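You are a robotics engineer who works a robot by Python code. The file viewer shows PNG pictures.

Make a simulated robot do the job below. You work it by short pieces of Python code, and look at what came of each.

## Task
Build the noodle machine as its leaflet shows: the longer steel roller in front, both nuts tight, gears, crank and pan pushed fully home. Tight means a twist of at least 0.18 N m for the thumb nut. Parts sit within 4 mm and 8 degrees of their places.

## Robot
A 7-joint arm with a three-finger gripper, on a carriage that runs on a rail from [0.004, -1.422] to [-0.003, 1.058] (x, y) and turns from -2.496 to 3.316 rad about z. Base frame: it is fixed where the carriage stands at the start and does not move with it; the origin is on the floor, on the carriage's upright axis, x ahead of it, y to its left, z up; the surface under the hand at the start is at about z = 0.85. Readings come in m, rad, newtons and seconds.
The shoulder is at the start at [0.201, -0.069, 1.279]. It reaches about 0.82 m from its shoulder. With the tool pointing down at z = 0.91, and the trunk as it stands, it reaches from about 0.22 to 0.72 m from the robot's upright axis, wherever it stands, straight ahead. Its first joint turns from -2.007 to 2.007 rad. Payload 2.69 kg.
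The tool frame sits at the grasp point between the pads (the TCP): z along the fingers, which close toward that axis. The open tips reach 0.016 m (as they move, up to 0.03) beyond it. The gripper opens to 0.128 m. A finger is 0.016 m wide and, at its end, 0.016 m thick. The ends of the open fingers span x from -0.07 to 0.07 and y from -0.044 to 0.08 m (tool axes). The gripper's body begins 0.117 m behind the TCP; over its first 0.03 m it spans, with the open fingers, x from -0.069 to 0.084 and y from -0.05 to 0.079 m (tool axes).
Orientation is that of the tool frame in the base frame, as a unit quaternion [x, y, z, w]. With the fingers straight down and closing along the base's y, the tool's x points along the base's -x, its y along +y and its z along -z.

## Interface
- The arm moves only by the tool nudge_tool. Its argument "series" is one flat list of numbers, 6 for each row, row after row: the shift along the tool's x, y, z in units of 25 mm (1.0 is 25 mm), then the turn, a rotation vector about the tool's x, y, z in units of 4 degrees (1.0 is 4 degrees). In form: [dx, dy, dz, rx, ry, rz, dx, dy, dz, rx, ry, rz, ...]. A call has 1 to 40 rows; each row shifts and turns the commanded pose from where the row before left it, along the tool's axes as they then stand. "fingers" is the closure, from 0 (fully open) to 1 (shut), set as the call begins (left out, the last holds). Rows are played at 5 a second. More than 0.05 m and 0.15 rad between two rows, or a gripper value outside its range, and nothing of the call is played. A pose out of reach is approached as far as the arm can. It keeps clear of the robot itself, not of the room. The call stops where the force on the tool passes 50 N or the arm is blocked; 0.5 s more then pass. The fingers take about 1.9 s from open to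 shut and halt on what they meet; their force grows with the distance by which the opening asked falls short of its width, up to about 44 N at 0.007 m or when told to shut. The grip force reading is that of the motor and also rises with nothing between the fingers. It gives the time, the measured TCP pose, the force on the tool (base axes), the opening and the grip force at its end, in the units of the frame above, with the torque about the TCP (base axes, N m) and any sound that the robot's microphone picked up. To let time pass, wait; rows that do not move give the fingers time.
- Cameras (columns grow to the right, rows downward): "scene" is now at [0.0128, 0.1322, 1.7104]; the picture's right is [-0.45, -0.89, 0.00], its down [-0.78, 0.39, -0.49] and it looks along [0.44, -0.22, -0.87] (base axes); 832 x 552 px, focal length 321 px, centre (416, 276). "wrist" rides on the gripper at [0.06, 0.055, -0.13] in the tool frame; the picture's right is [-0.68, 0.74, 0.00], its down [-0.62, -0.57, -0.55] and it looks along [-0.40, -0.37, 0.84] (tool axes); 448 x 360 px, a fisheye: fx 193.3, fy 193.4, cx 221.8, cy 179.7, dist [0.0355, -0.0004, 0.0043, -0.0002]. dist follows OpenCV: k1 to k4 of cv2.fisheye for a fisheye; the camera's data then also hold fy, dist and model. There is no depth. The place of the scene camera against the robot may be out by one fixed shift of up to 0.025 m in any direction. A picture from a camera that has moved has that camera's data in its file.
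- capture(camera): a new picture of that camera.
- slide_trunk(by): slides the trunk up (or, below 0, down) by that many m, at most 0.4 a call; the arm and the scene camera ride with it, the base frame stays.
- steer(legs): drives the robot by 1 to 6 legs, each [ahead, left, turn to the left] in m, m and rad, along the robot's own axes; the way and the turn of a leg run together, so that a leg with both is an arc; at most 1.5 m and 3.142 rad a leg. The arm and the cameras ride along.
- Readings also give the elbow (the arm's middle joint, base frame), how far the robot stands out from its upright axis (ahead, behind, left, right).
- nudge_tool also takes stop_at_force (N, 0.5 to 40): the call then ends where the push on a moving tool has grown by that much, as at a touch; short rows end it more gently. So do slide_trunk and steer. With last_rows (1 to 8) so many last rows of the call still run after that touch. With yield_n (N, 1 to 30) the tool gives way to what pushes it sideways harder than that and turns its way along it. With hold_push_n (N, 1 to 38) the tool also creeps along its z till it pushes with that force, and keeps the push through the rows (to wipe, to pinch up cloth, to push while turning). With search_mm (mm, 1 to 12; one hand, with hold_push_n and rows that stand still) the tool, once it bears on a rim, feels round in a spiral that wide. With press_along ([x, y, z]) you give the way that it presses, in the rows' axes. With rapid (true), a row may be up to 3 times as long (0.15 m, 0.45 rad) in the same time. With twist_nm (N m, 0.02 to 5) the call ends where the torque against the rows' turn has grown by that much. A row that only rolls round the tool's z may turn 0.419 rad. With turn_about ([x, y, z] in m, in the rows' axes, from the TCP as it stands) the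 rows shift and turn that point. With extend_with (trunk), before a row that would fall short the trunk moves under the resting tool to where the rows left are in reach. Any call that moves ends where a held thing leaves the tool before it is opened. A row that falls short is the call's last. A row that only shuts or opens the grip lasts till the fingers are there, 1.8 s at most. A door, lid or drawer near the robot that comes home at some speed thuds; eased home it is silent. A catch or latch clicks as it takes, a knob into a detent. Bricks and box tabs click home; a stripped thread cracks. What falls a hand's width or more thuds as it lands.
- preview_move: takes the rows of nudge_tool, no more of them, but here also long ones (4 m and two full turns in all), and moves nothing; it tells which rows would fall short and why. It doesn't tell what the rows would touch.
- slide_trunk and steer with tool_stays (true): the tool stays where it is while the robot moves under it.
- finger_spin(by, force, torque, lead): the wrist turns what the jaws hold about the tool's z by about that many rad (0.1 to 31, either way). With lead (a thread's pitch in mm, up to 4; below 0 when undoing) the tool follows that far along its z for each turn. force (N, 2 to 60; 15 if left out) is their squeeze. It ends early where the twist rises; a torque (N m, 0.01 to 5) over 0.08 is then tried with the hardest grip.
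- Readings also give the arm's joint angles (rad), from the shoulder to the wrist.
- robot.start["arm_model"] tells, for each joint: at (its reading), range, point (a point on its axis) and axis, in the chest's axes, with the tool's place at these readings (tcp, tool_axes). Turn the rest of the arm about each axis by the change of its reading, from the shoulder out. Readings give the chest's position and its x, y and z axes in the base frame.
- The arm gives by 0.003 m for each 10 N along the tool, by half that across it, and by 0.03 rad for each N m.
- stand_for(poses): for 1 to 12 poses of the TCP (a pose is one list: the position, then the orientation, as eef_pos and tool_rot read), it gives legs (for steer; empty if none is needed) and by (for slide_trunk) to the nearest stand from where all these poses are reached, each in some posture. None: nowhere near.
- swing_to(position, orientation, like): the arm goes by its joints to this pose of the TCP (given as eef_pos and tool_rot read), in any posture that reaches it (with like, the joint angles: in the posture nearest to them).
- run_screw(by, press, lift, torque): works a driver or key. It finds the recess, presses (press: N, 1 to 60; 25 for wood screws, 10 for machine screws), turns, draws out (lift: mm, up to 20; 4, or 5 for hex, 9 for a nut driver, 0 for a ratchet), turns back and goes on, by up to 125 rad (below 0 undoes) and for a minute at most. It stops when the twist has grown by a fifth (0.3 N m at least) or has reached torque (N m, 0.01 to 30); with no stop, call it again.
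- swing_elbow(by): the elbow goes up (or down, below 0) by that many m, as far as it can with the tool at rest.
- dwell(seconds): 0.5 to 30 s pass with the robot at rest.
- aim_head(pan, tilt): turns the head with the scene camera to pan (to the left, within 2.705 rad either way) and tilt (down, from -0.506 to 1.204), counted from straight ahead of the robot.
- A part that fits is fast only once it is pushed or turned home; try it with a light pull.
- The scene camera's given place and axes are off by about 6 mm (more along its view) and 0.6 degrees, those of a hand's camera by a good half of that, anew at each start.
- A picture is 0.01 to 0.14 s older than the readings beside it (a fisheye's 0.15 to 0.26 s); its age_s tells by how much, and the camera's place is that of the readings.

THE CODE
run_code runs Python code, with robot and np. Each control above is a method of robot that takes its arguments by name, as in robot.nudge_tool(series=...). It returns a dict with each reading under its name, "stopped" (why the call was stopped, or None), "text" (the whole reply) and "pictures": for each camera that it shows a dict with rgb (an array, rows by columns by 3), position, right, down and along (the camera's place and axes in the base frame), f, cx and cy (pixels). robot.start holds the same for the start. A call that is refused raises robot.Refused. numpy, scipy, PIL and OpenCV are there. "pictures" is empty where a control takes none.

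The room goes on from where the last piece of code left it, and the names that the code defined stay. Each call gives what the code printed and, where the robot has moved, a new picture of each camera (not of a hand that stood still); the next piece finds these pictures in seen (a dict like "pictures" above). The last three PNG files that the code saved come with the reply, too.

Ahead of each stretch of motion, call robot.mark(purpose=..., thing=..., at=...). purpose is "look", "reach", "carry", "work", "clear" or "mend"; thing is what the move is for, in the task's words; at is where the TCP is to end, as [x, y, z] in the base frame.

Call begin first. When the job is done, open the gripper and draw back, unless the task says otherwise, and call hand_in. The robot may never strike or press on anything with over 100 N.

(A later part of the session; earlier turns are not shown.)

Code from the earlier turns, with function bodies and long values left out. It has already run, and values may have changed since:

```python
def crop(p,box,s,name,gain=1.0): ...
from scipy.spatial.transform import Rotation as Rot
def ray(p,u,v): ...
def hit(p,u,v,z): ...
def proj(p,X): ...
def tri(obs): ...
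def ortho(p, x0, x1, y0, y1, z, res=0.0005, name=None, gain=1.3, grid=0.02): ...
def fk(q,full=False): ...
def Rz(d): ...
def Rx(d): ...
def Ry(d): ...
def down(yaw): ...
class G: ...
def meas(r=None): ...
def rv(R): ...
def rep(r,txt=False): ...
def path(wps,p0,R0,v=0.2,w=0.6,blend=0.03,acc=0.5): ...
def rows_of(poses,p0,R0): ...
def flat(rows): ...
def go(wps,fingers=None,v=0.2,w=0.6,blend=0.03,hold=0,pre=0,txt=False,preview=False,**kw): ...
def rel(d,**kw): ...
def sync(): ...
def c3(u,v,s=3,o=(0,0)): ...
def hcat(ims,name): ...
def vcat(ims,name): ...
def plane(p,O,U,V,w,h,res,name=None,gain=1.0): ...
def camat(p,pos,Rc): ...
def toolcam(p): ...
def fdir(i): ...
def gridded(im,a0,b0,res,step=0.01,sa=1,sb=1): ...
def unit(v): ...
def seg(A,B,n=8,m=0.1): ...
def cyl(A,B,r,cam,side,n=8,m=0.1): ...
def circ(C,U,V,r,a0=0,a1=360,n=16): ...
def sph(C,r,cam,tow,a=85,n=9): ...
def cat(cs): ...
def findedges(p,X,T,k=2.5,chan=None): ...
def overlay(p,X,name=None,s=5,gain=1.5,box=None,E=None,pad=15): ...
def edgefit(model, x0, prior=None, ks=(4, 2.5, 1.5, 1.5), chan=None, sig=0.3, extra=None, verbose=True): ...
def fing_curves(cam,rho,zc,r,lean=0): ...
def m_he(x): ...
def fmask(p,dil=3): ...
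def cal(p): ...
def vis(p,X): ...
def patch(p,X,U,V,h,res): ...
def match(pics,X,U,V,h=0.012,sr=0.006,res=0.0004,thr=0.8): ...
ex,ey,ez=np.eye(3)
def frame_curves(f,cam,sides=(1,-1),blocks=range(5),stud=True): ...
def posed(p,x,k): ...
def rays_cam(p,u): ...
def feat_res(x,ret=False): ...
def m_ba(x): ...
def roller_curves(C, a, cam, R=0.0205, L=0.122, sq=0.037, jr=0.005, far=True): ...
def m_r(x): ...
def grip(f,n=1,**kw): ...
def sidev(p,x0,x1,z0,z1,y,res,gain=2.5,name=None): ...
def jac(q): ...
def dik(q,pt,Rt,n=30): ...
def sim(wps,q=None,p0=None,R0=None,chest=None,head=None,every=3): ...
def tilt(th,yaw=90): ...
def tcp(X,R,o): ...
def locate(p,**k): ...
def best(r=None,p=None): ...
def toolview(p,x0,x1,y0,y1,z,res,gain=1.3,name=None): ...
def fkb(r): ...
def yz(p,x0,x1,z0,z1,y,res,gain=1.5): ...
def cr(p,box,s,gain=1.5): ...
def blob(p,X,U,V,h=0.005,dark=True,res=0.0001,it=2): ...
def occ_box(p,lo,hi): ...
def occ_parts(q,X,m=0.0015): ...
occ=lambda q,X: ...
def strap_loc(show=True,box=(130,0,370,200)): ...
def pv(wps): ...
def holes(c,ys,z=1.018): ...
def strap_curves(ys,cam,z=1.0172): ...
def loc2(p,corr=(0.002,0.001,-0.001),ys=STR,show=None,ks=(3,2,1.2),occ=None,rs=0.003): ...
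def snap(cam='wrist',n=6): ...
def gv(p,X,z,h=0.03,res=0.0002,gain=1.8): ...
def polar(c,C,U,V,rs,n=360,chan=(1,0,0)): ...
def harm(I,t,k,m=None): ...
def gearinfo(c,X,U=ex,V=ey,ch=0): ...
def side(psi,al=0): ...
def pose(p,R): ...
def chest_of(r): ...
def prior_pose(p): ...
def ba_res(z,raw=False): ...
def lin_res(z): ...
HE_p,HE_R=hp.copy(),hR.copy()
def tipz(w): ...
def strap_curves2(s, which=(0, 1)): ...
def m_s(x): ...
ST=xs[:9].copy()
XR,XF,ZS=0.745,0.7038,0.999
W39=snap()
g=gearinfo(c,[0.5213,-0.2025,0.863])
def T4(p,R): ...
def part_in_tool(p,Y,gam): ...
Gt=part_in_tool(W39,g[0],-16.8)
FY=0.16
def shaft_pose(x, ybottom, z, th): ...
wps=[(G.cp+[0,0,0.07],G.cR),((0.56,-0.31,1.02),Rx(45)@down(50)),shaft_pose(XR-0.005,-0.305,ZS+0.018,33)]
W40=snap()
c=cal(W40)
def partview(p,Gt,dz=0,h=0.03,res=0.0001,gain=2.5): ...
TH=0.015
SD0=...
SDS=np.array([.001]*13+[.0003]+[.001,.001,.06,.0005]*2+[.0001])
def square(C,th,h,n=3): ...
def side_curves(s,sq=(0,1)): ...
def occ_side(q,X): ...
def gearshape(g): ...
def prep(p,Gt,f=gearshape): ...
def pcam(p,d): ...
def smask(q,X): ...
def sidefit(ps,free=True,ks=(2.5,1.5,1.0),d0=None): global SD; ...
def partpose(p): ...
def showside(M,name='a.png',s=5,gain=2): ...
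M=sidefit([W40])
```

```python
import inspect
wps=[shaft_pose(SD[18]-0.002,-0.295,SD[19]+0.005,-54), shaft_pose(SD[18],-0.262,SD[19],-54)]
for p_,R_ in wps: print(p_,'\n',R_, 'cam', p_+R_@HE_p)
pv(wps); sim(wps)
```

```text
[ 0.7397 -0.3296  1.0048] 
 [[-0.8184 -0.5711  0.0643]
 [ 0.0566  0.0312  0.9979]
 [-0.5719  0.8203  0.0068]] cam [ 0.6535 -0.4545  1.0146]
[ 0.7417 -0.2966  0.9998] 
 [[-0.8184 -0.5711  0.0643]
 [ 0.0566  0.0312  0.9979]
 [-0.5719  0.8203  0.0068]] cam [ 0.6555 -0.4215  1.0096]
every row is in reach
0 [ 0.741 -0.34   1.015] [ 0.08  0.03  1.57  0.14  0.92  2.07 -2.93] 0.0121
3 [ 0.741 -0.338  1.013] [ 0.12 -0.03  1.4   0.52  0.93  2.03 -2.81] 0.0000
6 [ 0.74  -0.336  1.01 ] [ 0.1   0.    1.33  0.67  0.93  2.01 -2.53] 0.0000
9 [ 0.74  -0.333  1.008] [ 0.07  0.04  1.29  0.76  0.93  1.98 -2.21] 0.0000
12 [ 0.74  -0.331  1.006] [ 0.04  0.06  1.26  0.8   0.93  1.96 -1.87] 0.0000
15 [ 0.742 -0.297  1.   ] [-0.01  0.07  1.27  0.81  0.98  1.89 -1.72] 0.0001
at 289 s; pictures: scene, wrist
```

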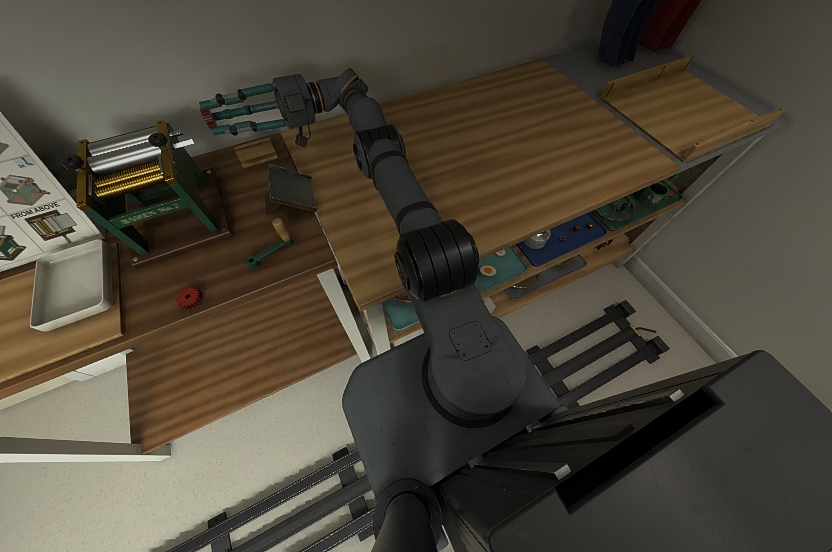

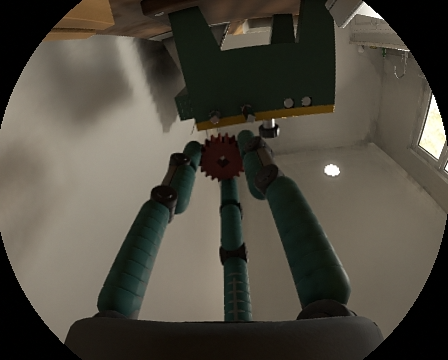

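```python
robot.mark(purpose='carry',thing='first gear',at=[float(v) for v in wps[-1][0]])
go(wps,hold=2,blend=0.015)
p=snap(); prep(p,Gt); M=sidefit([W40,p]); partpose(p); W41=p
showside(M[1],'a.png')
```

```text
t=293.0 pos [ 0.7425 -0.2968  0.9998] fk [ 0.7419 -0.2964  0.9992] cmd [ 0.7417 -0.2966  0.9998] dR [-0.13 -0.1  -0.39] F [0.0, -0.1, -1.0] T [-0.05, 0.04, 0.03] w 0.0395 ff 43.9 stop None
   extra {'mean force': [0.2, 0.39, -1.58], "joints allow a turn about the tool's z of": [4.712, -1.745]}
pic 64 wrist 5
n [110, 62] med|r| [0.13, 0.09]
front [ 704.238  1000.3292   62.8706 -270.2155] rear [ 743.8221 1000.4239   34.8763 -253.5661] [0.3821 0.4053 2.6509 0.4924]
 d [-0.  -0.1 -0.3 -0.5  0.2 -0.2]
 d [-0.1  0.5  1.4  1.1 -4.9  0.3]
far face [ 743.9 -261.7 1000.9] axis x,z deg [ 0.11 -0.03] th -53.6
at 293 s; pictures: scene, wrist, a.png
```

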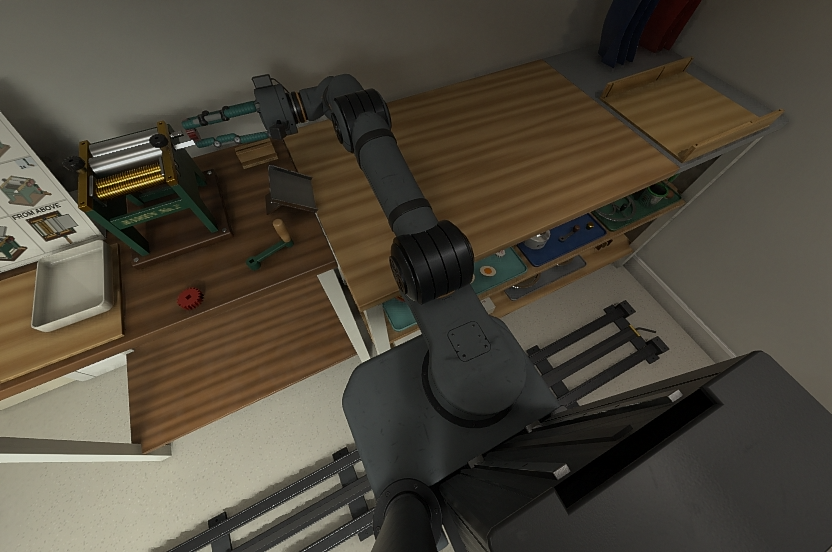

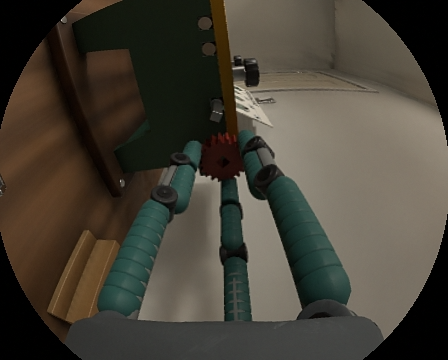

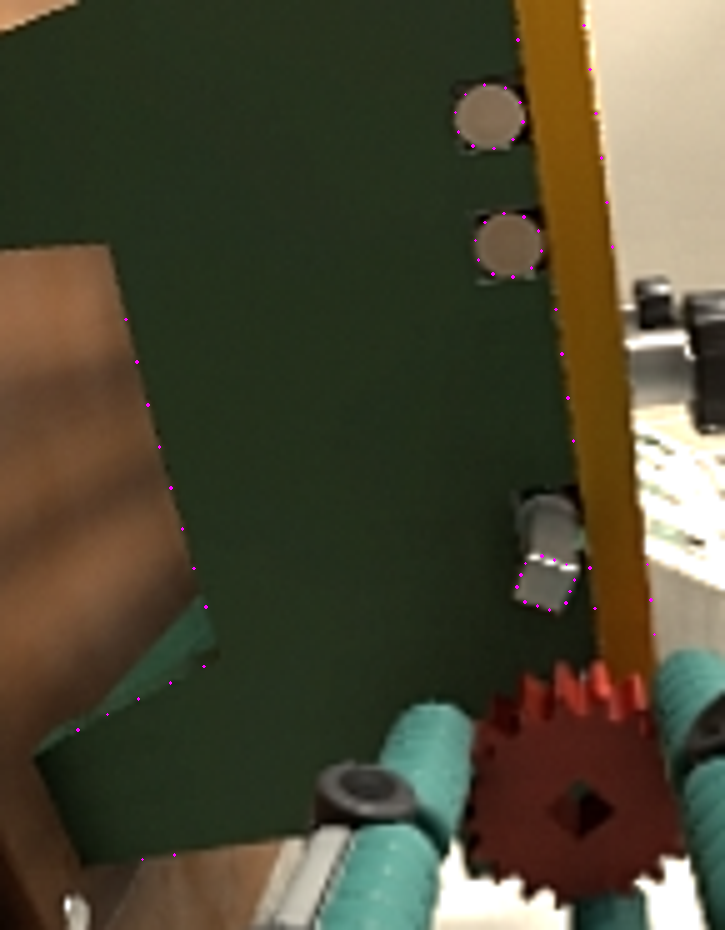

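```python
p1,R1=shaft_pose(SD[18],-0.257,SD[19]-0.0003,-55)
p2,R2=shaft_pose(SD[18],-0.229,SD[19]-0.0003,-55)
robot.mark(purpose='work',thing='first gear',at=[float(v) for v in p2])
r=go([(p1,R1),(p2,R2)],v=0.02,blend=0.002,stop_at_force=8,txt=True)
p=snap(); prep(p,Gt); M=sidefit([p],free=False); partpose(p); W42=p
showside(M[0],'a.png')
```

```text
t=295.1 pos [ 0.7429 -0.2823  0.9999] fk [ 0.743  -0.2803  0.9998] cmd [ 0.7418 -0.2636  0.9994] dR [-0.16 -0.17 -0.49] F [0.6, -2.9, -1.0] T [0.03, 0.0, -0.03] w 0.0395 ff 44.5 stop stopped in row 8: the force on the tool changed by as much as was asked; the commanded pose now lies on the row's line, as far along as the tool got
time: 295.1
eef_pos: [0.7429, -0.2823, 0.9999]
tool_rot: [-0.182, 0.682, 0.669, 0.232]
ft_force: [0.6, -2.9, -1.0]
torque: [0.03, 0.0, -0.03]
gripper_width: 0.0395
finger_force: 44.5
joint angles: [0.024, -0.016, 1.26, 0.827, 1.033, 1.824, -1.688]
elbow: [0.5027, -0.56, 1.084]
joints allow a turn about the tool's z of: [4.712, -1.745]
trunk travel left (down, up): [-0.647, 0.343]
robot x, y, heading: [0.0014, -0.5568, 0.012]
stands out: [0.803, 0.218, 1.826, 1.075]
chest position: [0.0014, -0.5576, 1.0306]
chest axes: [[1.0, 0.0075, -0.0001], [-0.0075, 1.0, 0.0004], [0.0001, -0.0004, 1.0]]
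head pan, tilt: [-0.464, 1.054]
stopped in row 8: the force on the tool changed by as much as was asked; the commanded pose now lies on the row's line, as far along as the tool got
pic 65 wrist 3
n [61] med|r| [0.17]
 d [ 0.1  0.1  0.3  0.5 -0.8 -2.1]
far face [ 745.4 -246.4 1000.3] axis x,z deg [ 0.46 -0.2 ] th -54.7
at 295 s; pictures: scene, wrist, a.png
```

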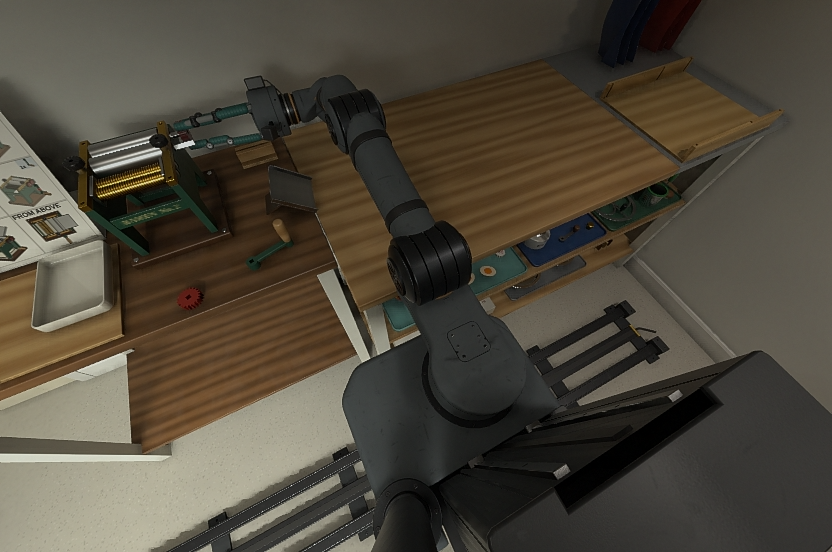

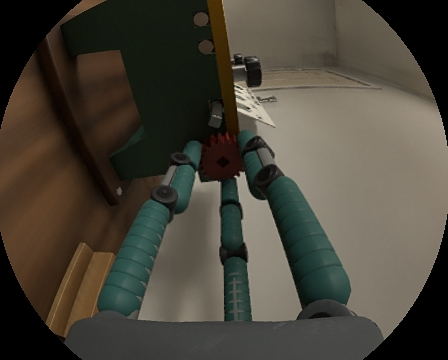

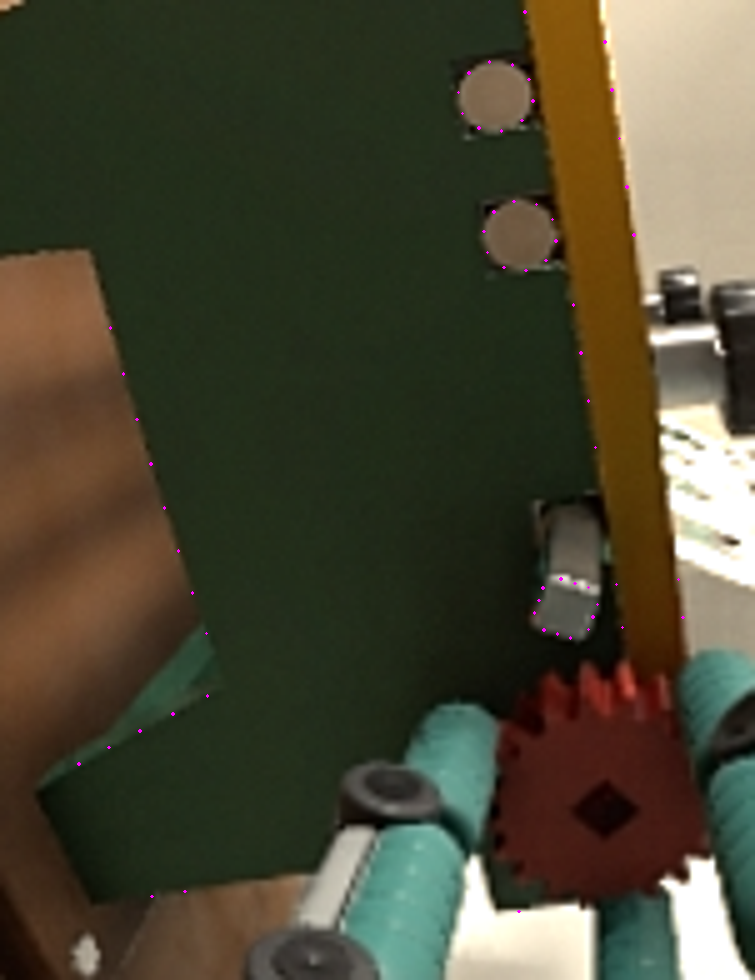

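```python
S42=snap('scene')
for q in (W40,W41,W42):
    print(gearinfo(toolcam(q),Gt[:3,3],Gt[:3,0],Gt[:3,1]))
hcat([partview(q,Gt,gain=4) for q in (W41,W42)]).save('a.png')
sc=[(i,q['r']['time']) for i,q in enumerate(G.pics) if q['cam']=='scene']; print(sc)
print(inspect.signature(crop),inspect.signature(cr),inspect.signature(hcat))
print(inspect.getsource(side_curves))
```

```text
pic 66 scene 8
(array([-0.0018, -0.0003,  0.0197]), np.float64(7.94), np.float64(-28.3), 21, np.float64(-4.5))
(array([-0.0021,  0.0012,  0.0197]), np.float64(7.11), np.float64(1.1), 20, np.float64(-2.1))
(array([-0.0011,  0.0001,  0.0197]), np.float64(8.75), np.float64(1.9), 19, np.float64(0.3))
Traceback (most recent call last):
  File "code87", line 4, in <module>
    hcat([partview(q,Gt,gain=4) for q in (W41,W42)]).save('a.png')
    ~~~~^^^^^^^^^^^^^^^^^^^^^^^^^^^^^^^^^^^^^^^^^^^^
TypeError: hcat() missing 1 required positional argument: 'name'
at 295 s; pictures: none, as the robot has not moved
```

```python
hcat([partview(q,Gt,gain=5) for q in (W41,W42)],'a.png')
sc=[(i,q['r']['time']) for i,q in enumerate(G.pics) if q['cam']=='scene']; print(sc)
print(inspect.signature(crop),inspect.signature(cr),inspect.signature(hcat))
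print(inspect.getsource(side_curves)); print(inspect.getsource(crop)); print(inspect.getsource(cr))
```

```text
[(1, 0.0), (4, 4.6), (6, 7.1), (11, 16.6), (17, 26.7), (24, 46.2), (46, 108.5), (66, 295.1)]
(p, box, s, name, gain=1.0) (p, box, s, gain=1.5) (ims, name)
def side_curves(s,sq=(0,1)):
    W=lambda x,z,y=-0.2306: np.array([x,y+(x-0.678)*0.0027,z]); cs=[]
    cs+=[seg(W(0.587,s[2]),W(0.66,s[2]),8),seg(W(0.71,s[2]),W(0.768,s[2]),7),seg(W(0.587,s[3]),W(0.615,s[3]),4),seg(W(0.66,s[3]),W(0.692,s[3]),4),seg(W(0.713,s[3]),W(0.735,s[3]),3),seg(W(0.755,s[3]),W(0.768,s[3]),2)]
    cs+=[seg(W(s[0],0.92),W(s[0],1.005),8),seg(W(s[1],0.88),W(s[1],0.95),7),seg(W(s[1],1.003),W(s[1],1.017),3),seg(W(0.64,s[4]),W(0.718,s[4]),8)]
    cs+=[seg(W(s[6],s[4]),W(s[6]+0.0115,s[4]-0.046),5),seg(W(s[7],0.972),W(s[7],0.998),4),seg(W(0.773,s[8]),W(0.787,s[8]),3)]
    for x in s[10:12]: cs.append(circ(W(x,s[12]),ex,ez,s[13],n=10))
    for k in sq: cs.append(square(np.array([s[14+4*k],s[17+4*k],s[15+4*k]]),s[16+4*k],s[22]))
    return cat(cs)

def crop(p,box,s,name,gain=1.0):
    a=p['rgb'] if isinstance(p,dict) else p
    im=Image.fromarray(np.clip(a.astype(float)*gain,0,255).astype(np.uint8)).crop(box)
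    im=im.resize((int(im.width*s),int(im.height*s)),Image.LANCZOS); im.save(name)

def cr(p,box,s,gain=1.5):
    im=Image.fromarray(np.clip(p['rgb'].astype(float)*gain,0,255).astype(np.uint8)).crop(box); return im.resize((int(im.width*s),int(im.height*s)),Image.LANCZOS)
at 295 s; pictures: a.png
```

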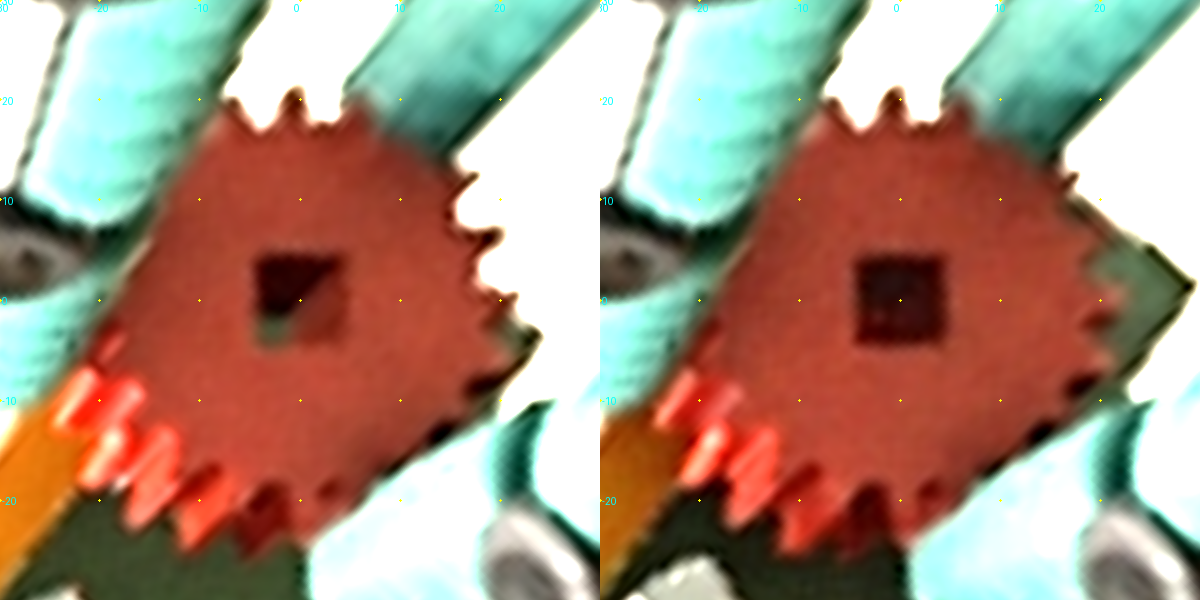

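```python
q=snap(n=16); 
hcat([partview(q,Gt,h=0.008,res=0.00003,gain=10),partview(W41,Gt,h=0.008,res=0.00003,gain=10)],'a.png')
crop(S42,(60,100,240,210),6,'b.png',1.6)
```

```text
pic 67 wrist 13
at 295 s; pictures: a.png, b.png
```

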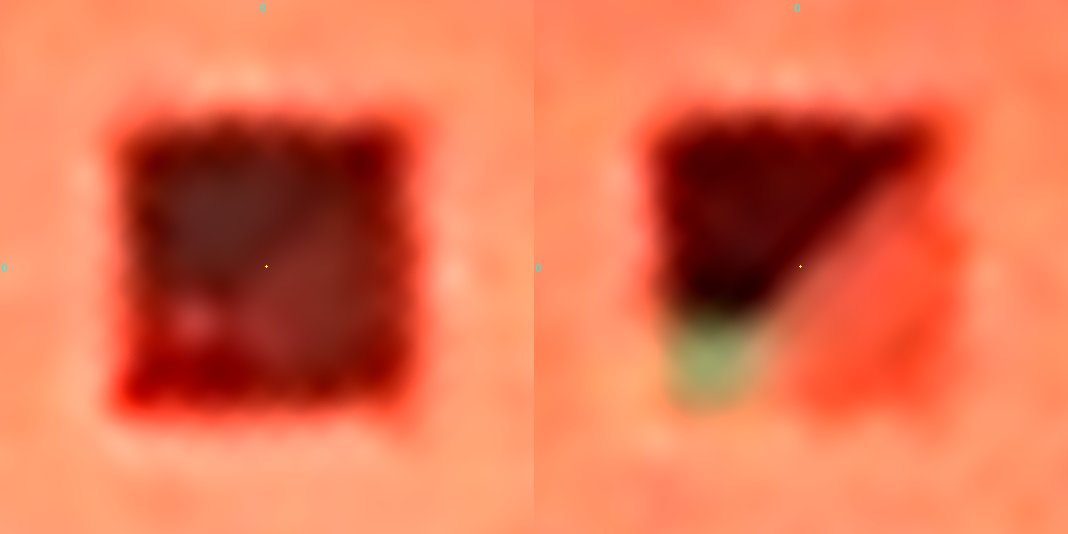

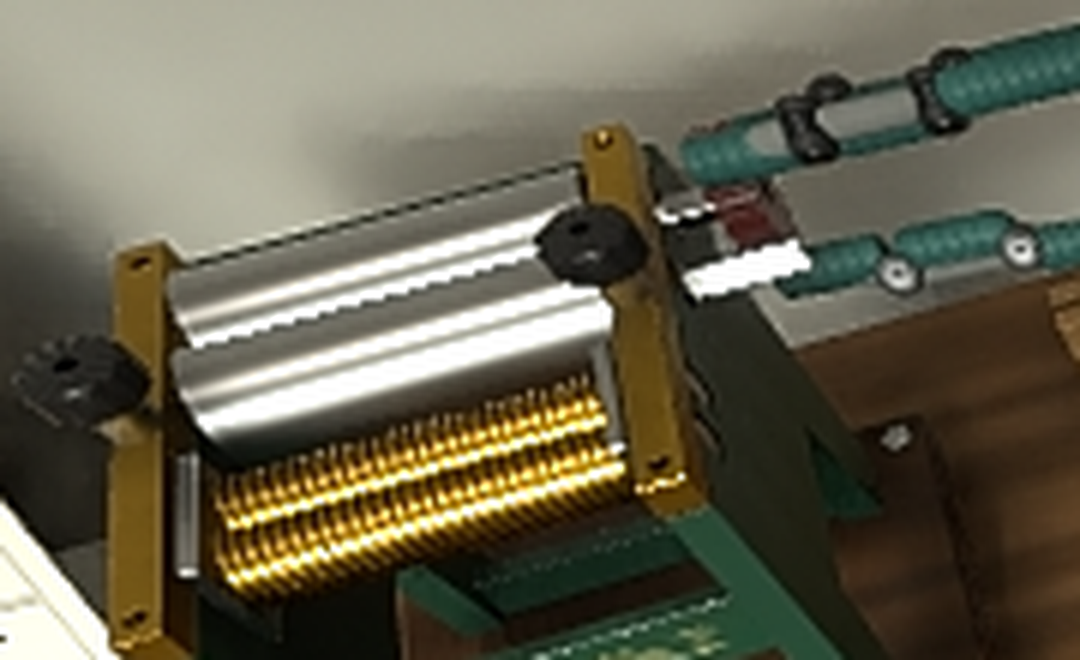

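```python
cp0=np.array([p2[0],G.cp[1],p2[2]]); G.cp=cp0.copy()
r=go([(cp0+[-0.001,0.0005,0],None),(p2+[-0.001,0,0],None)],v=0.012,blend=0.0005,stop_at_force=15)
p=snap(); prep(p,Gt); M=sidefit([p],free=False); partpose(p); W43=p
print(gearinfo(toolcam(p),Gt[:3,3],Gt[:3,0],Gt[:3,1]))
hcat([partview(q,Gt,gain=5) for q in (W42,W43)],'a.png')
```

```text
t=297.2 pos [ 0.7428 -0.2813  0.9992] fk [ 0.7426 -0.2814  0.9988] cmd [ 0.7408 -0.2636  0.9994] dR [-0.07  0.   -0.47] F [0.1, -4.7, -1.1] T [0.01, 0.0, -0.02] w 0.0395 ff 43.7 stop stopped in row 8: the force on the tool changed by as much as was asked; the commanded pose now lies on the row's line, as far along as the tool got
   extra {"joints allow a turn about the tool's z of": [4.712, -1.745], 'stopped in row 8': "the force on the tool changed by as much as was asked; the commanded pose now lies on the row's line, as far along as the tool got"}
pic 68 wrist 5
n [61] med|r| [0.12]
 d [ 0.2  0.9  0.9  1.2 -1.7 -2.1]
far face [ 744.8 -246.1 1000.2] axis x,z deg [ 0.41 -0.06] th -55.0
(array([-0.0011,  0.    ,  0.0197]), np.float64(8.85), np.float64(1.3), 19, np.float64(0.4))
at 297 s; pictures: scene, wrist, a.png
```

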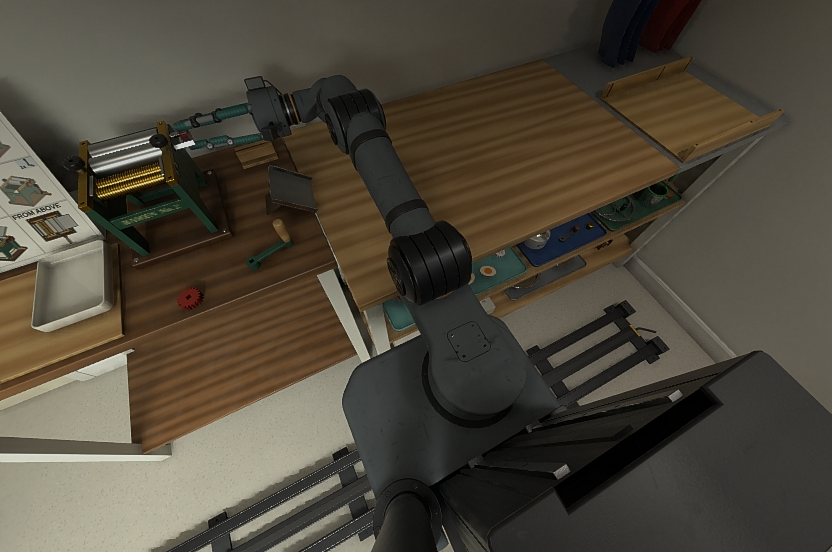

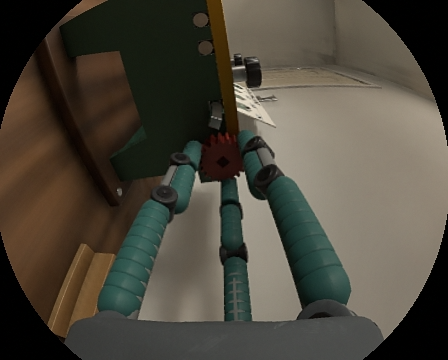

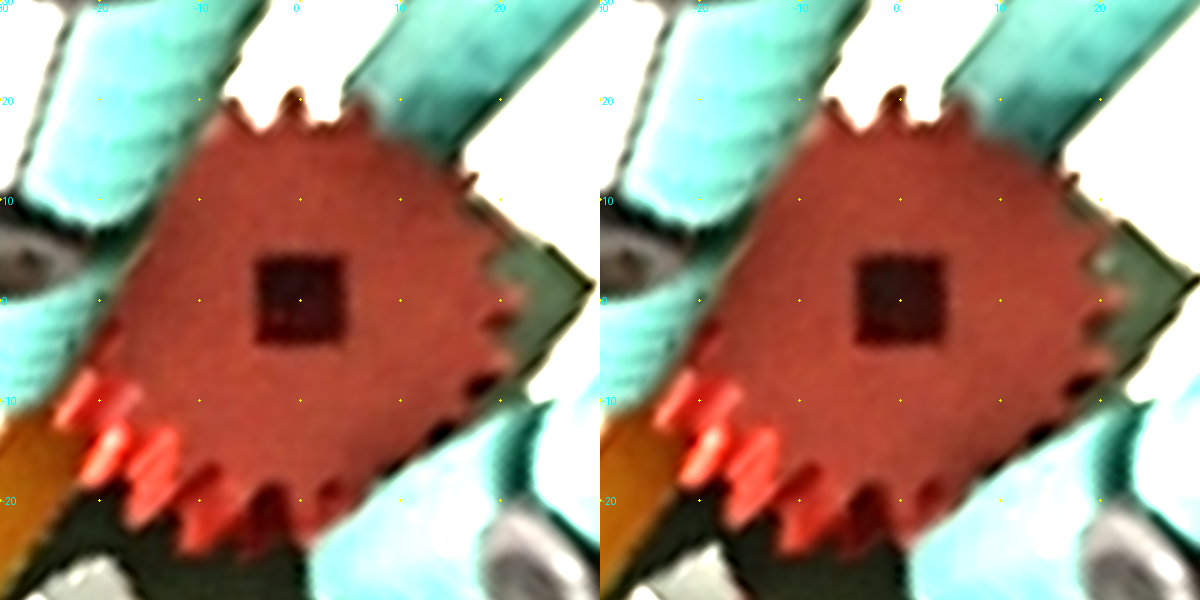

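```python
ims=[sidev(W40,0.732,0.756,0.988,1.012,-0.2536,0.00004,3),sidev(W40,0.692,0.716,0.988,1.012,-0.2703,0.00004,3)]
from PIL import ImageDraw
for im,k,x0 in zip(ims,(18,14),(0.732,0.692)):
    d=ImageDraw.Draw(im); a=SD[k+2]
    pts=[((SD[k]+SD[22]*1.4142*np.cos(a+np.pi/4+i*np.pi/2)-x0)/0.00004,(1.012-SD[k+1]-SD[22]*1.4142*np.sin(a+np.pi/4+i*np.pi/2))/0.00004) for i in range(5)]
    d.line(pts,fill=(255,0,255))
hcat(ims,'a.png')
print(W40['tp'],W40['position'],[k for k in W40.keys()])
```

```text
[ 0.7392 -0.341   1.0144] [ 0.7234 -0.4643  0.9259] ['position', 'right', 'down', 'along', 'f', 'cx', 'cy', 'fy', 'dist', 'model', 'age_s', 'rgb', 'r', 'cp', 'cR', 'cam', 'tp', 'tR', 'mask', 'Gt', 'discs', 'heldf', 'tp0', 'tR0']
at 297 s; pictures: a.png
```

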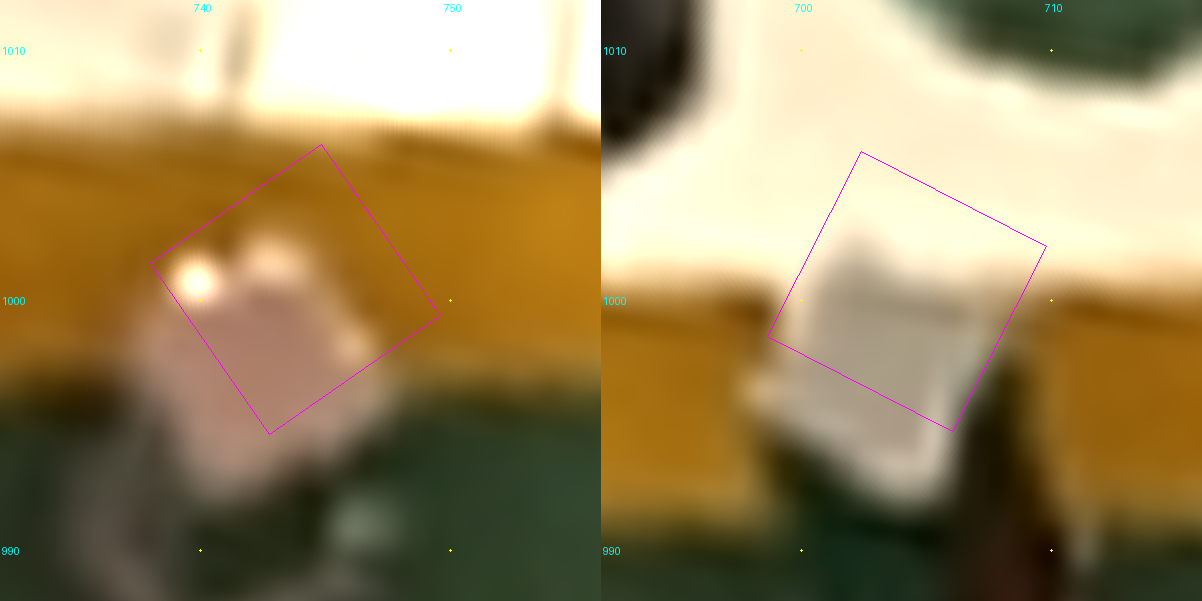

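```python
def shaftview(q,k,y=None,gain=3):
    x0=SD[k]-0.012; z1=SD[k+1]+0.012
    im=sidev(cal(q),x0,x0+0.024,z1-0.024,z1,SD[k+3] if y is None else y,0.00005,gain)
    d=ImageDraw.Draw(im); a=SD[k+2]
    pts=[((SD[k]+SD[22]*1.4142*np.cos(a+np.pi/4+i*np.pi/2)-x0)/0.00005,(z1-SD[k+1]-SD[22]*1.4142*np.sin(a+np.pi/4+i*np.pi/2))/0.00005) for i in range(5)]
    d.line(pts,fill=(255,0,255)); return im
hcat([shaftview(W40,18),shaftview(W40,14)],'a.png')
hcat([shaftview(W41,14),shaftview(W42,14),shaftview(W43,14)],'b.png')
sidev(cal(W40),0.68,0.77,0.97,1.03,-0.2306,0.0001,3,'c.png')
```

```text
at 297 s; pictures: a.png, b.png, c.png
```

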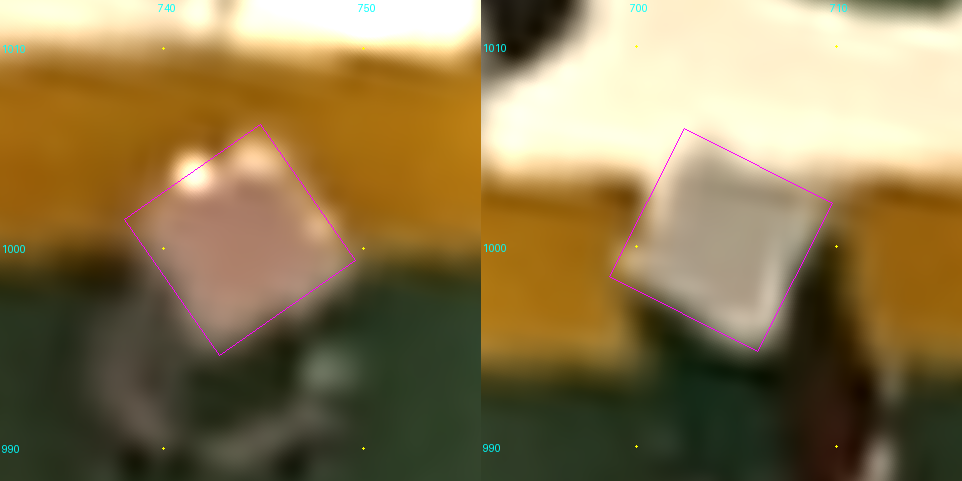

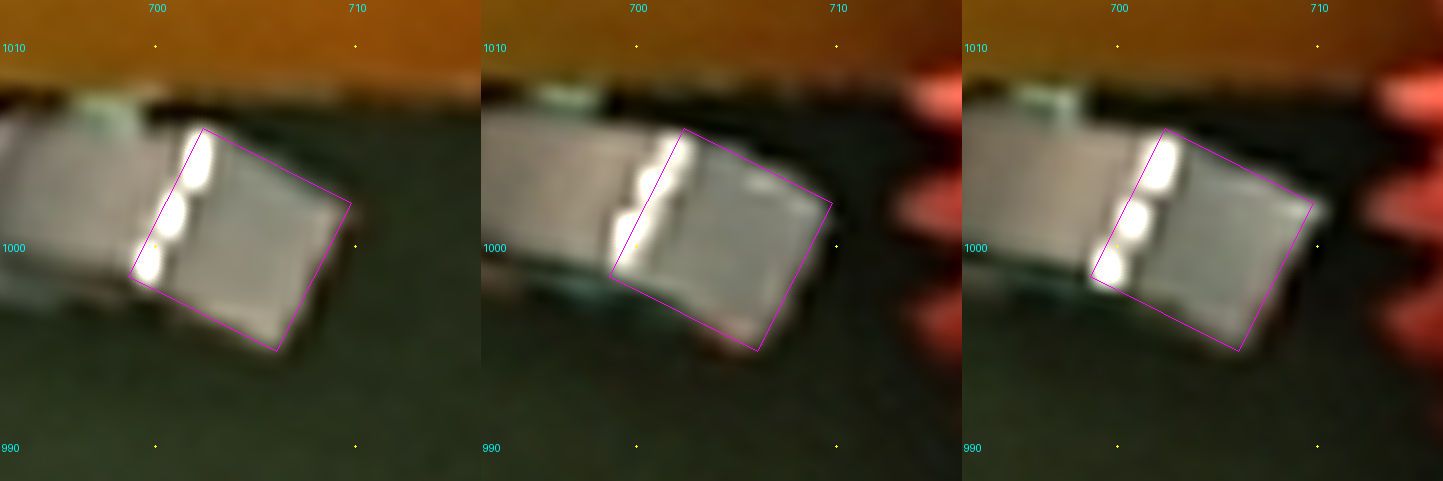

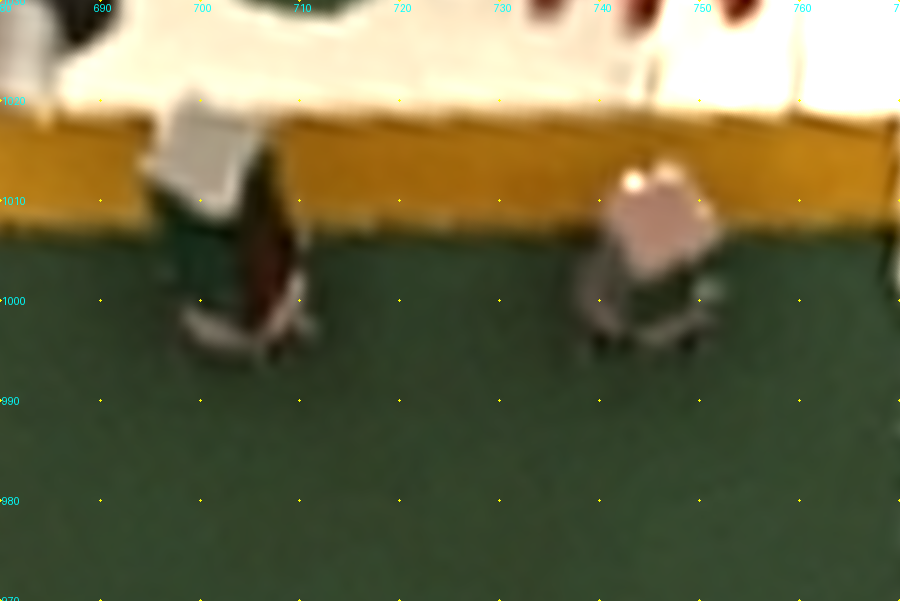

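```python
pa=G.cR.T@(Rz(FY)@np.array([0,1.,0])); print(pa)
r=robot.nudge_tool(series=[0.]*6*5,hold_push_n=15,search_mm=2.5,press_along=[float(v) for v in pa]); rep(r,True); G.cp=meas()[0]
p=snap(); prep(p,Gt); M=sidefit([p],free=False); partpose(p); W44=p
print(gearinfo(toolcam(p),Gt[:3,3],Gt[:3,0],Gt[:3,1]))
hcat([partview(q,Gt,gain=5) for q in (W43,W44)],'a.png')
```

```text
[0.0589 0.0328 0.9977]
t=304.8 pos [ 0.7421 -0.2652  0.9991] fk [ 0.743  -0.264   0.9998] cmd [ 0.7428 -0.2813  0.9992] dR [-0.22  0.16 -0.52] F [-1.2, -4.3, -1.6] T [0.0, 0.05, 0.07] w 0.0395 ff 44.4 stop stopped in row 5: it sank and bears again, or is held from two sides; the commanded pose is now the measured one
time: 304.8
eef_pos: [0.7421, -0.2652, 0.9991]
tool_rot: [-0.18, 0.683, 0.669, 0.23]
ft_force: [-1.2, -4.3, -1.6]
mean force: [1.24, -7.11, -0.35]
torque: [0.0, 0.05, 0.07]
gripper_width: 0.0395
finger_force: 44.4
joint angles: [0.002, -0.019, 1.26, 0.831, 1.063, 1.794, -1.67]
elbow: [0.5043, -0.5491, 1.0853]
joints allow a turn about the tool's z of: [4.538, -1.745]
the tool went since the first touch: [0.0003, 0.0169, -0.0001]
trunk travel left (down, up): [-0.647, 0.343]
robot x, y, heading: [0.0014, -0.5567, 0.014]
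stands out: [0.803, 0.218, 1.826, 1.075]
chest position: [0.0013, -0.5576, 1.0306]
chest axes: [[1.0, 0.0079, 0.0], [-0.0079, 1.0, 0.0006], [0.0, -0.0006, 1.0]]
head pan, tilt: [-0.464, 1.054]
stopped in row 5: it sank and bears again, or is held from two sides; the commanded pose is now the measured one
pic 69 wrist 4
n [66] med|r| [0.18]
 d [-0.1  0.2 -0.   4.1  2.1 -0.4]
far face [ 744.9 -229.7  999.9] axis x,z deg [0.4 0.1] th -55.3
(array([0.0011, 0.0024, 0.0195]), np.float64(10.86), np.float64(41.9), 22, np.float64(4.0))
at 305 s; pictures: scene, wrist, a.png
```

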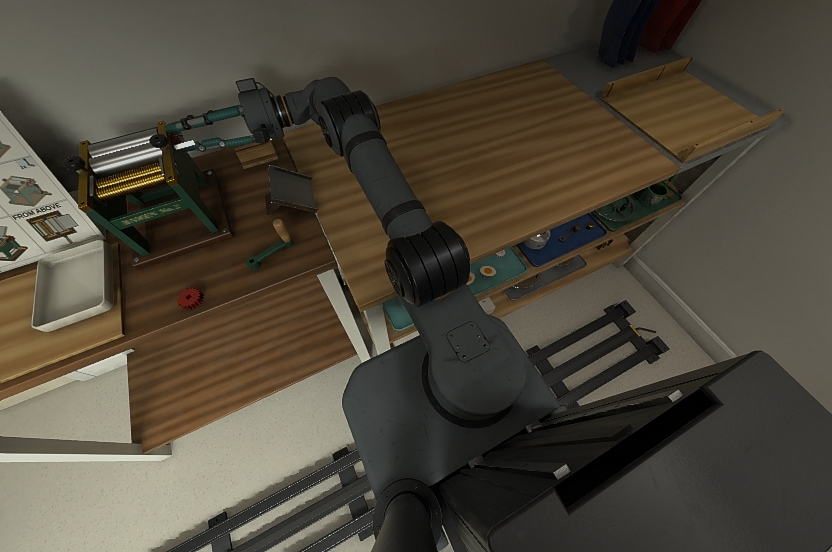

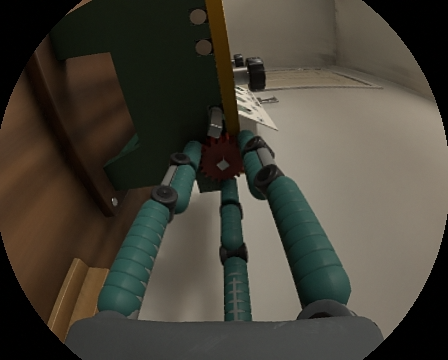

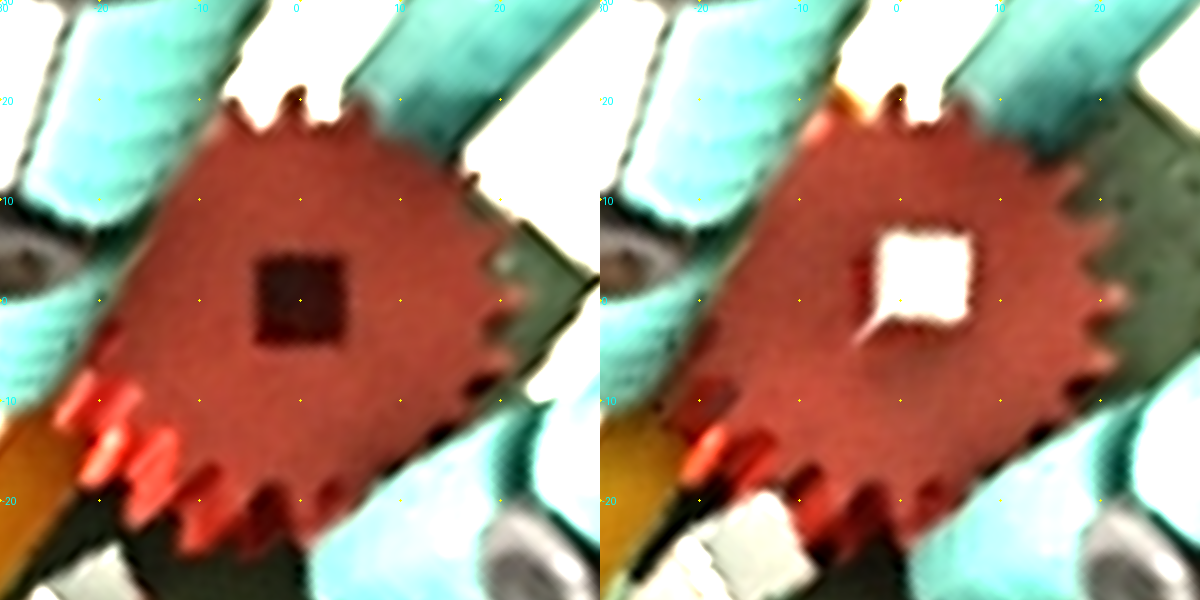

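```python
def ovl(q,Xs,box,s,gain,cols=None):
    im=cr(q,box,s,gain); d=ImageDraw.Draw(im); c=cal(q) if q.get('cam')=='wrist' else q
    for i,X in enumerate(Xs):
        uv=proj(c,np.array(X)); col=(cols or [(255,0,255),(0,255,255),(255,255,0),(0,255,0)])[i%4]
        for u,v in np.atleast_2d(uv): 
            u=(u+0.5-box[0])*s; v=(v+0.5-box[1])*s; d.ellipse([u-1,v-1,u+1,v+1],fill=col)
    return im
t=np.linspace(0,2*np.pi,40)
ring=lambda x,y,z,r: np.stack([x+r*np.cos(t),y+0*t,z+r*np.sin(t)],1)
ims=[ovl(q,[ring(SD[14],-0.2306,SD[15],0.006),ring(SD[14],-0.2406,SD[15],0.006)],(200,90,235,140),14,4) for q in (W41,W43,W44)]
hcat(ims,'a.png')
ims=[cr(q,(200,90,235,140),14,5) for q in (W41,W43,W44)]
hcat(ims,'b.png')
T=T4(W41['tp'],W41['tR'])@Gt; tt=np.radians(np.arange(0,360,18)+1.5)
Xs=[T[:3,3]+0.022*(np.outer(np.cos(tt),T[:3,0])+np.outer(np.sin(tt),T[:3,1]))-d*T[:3,2] for d in (0,0.012,0.015)]
ovl(W41,Xs,(192,125,252,185),15,3).save('c.png')
```

```text
at 305 s; pictures: a.png, b.png, c.png
```

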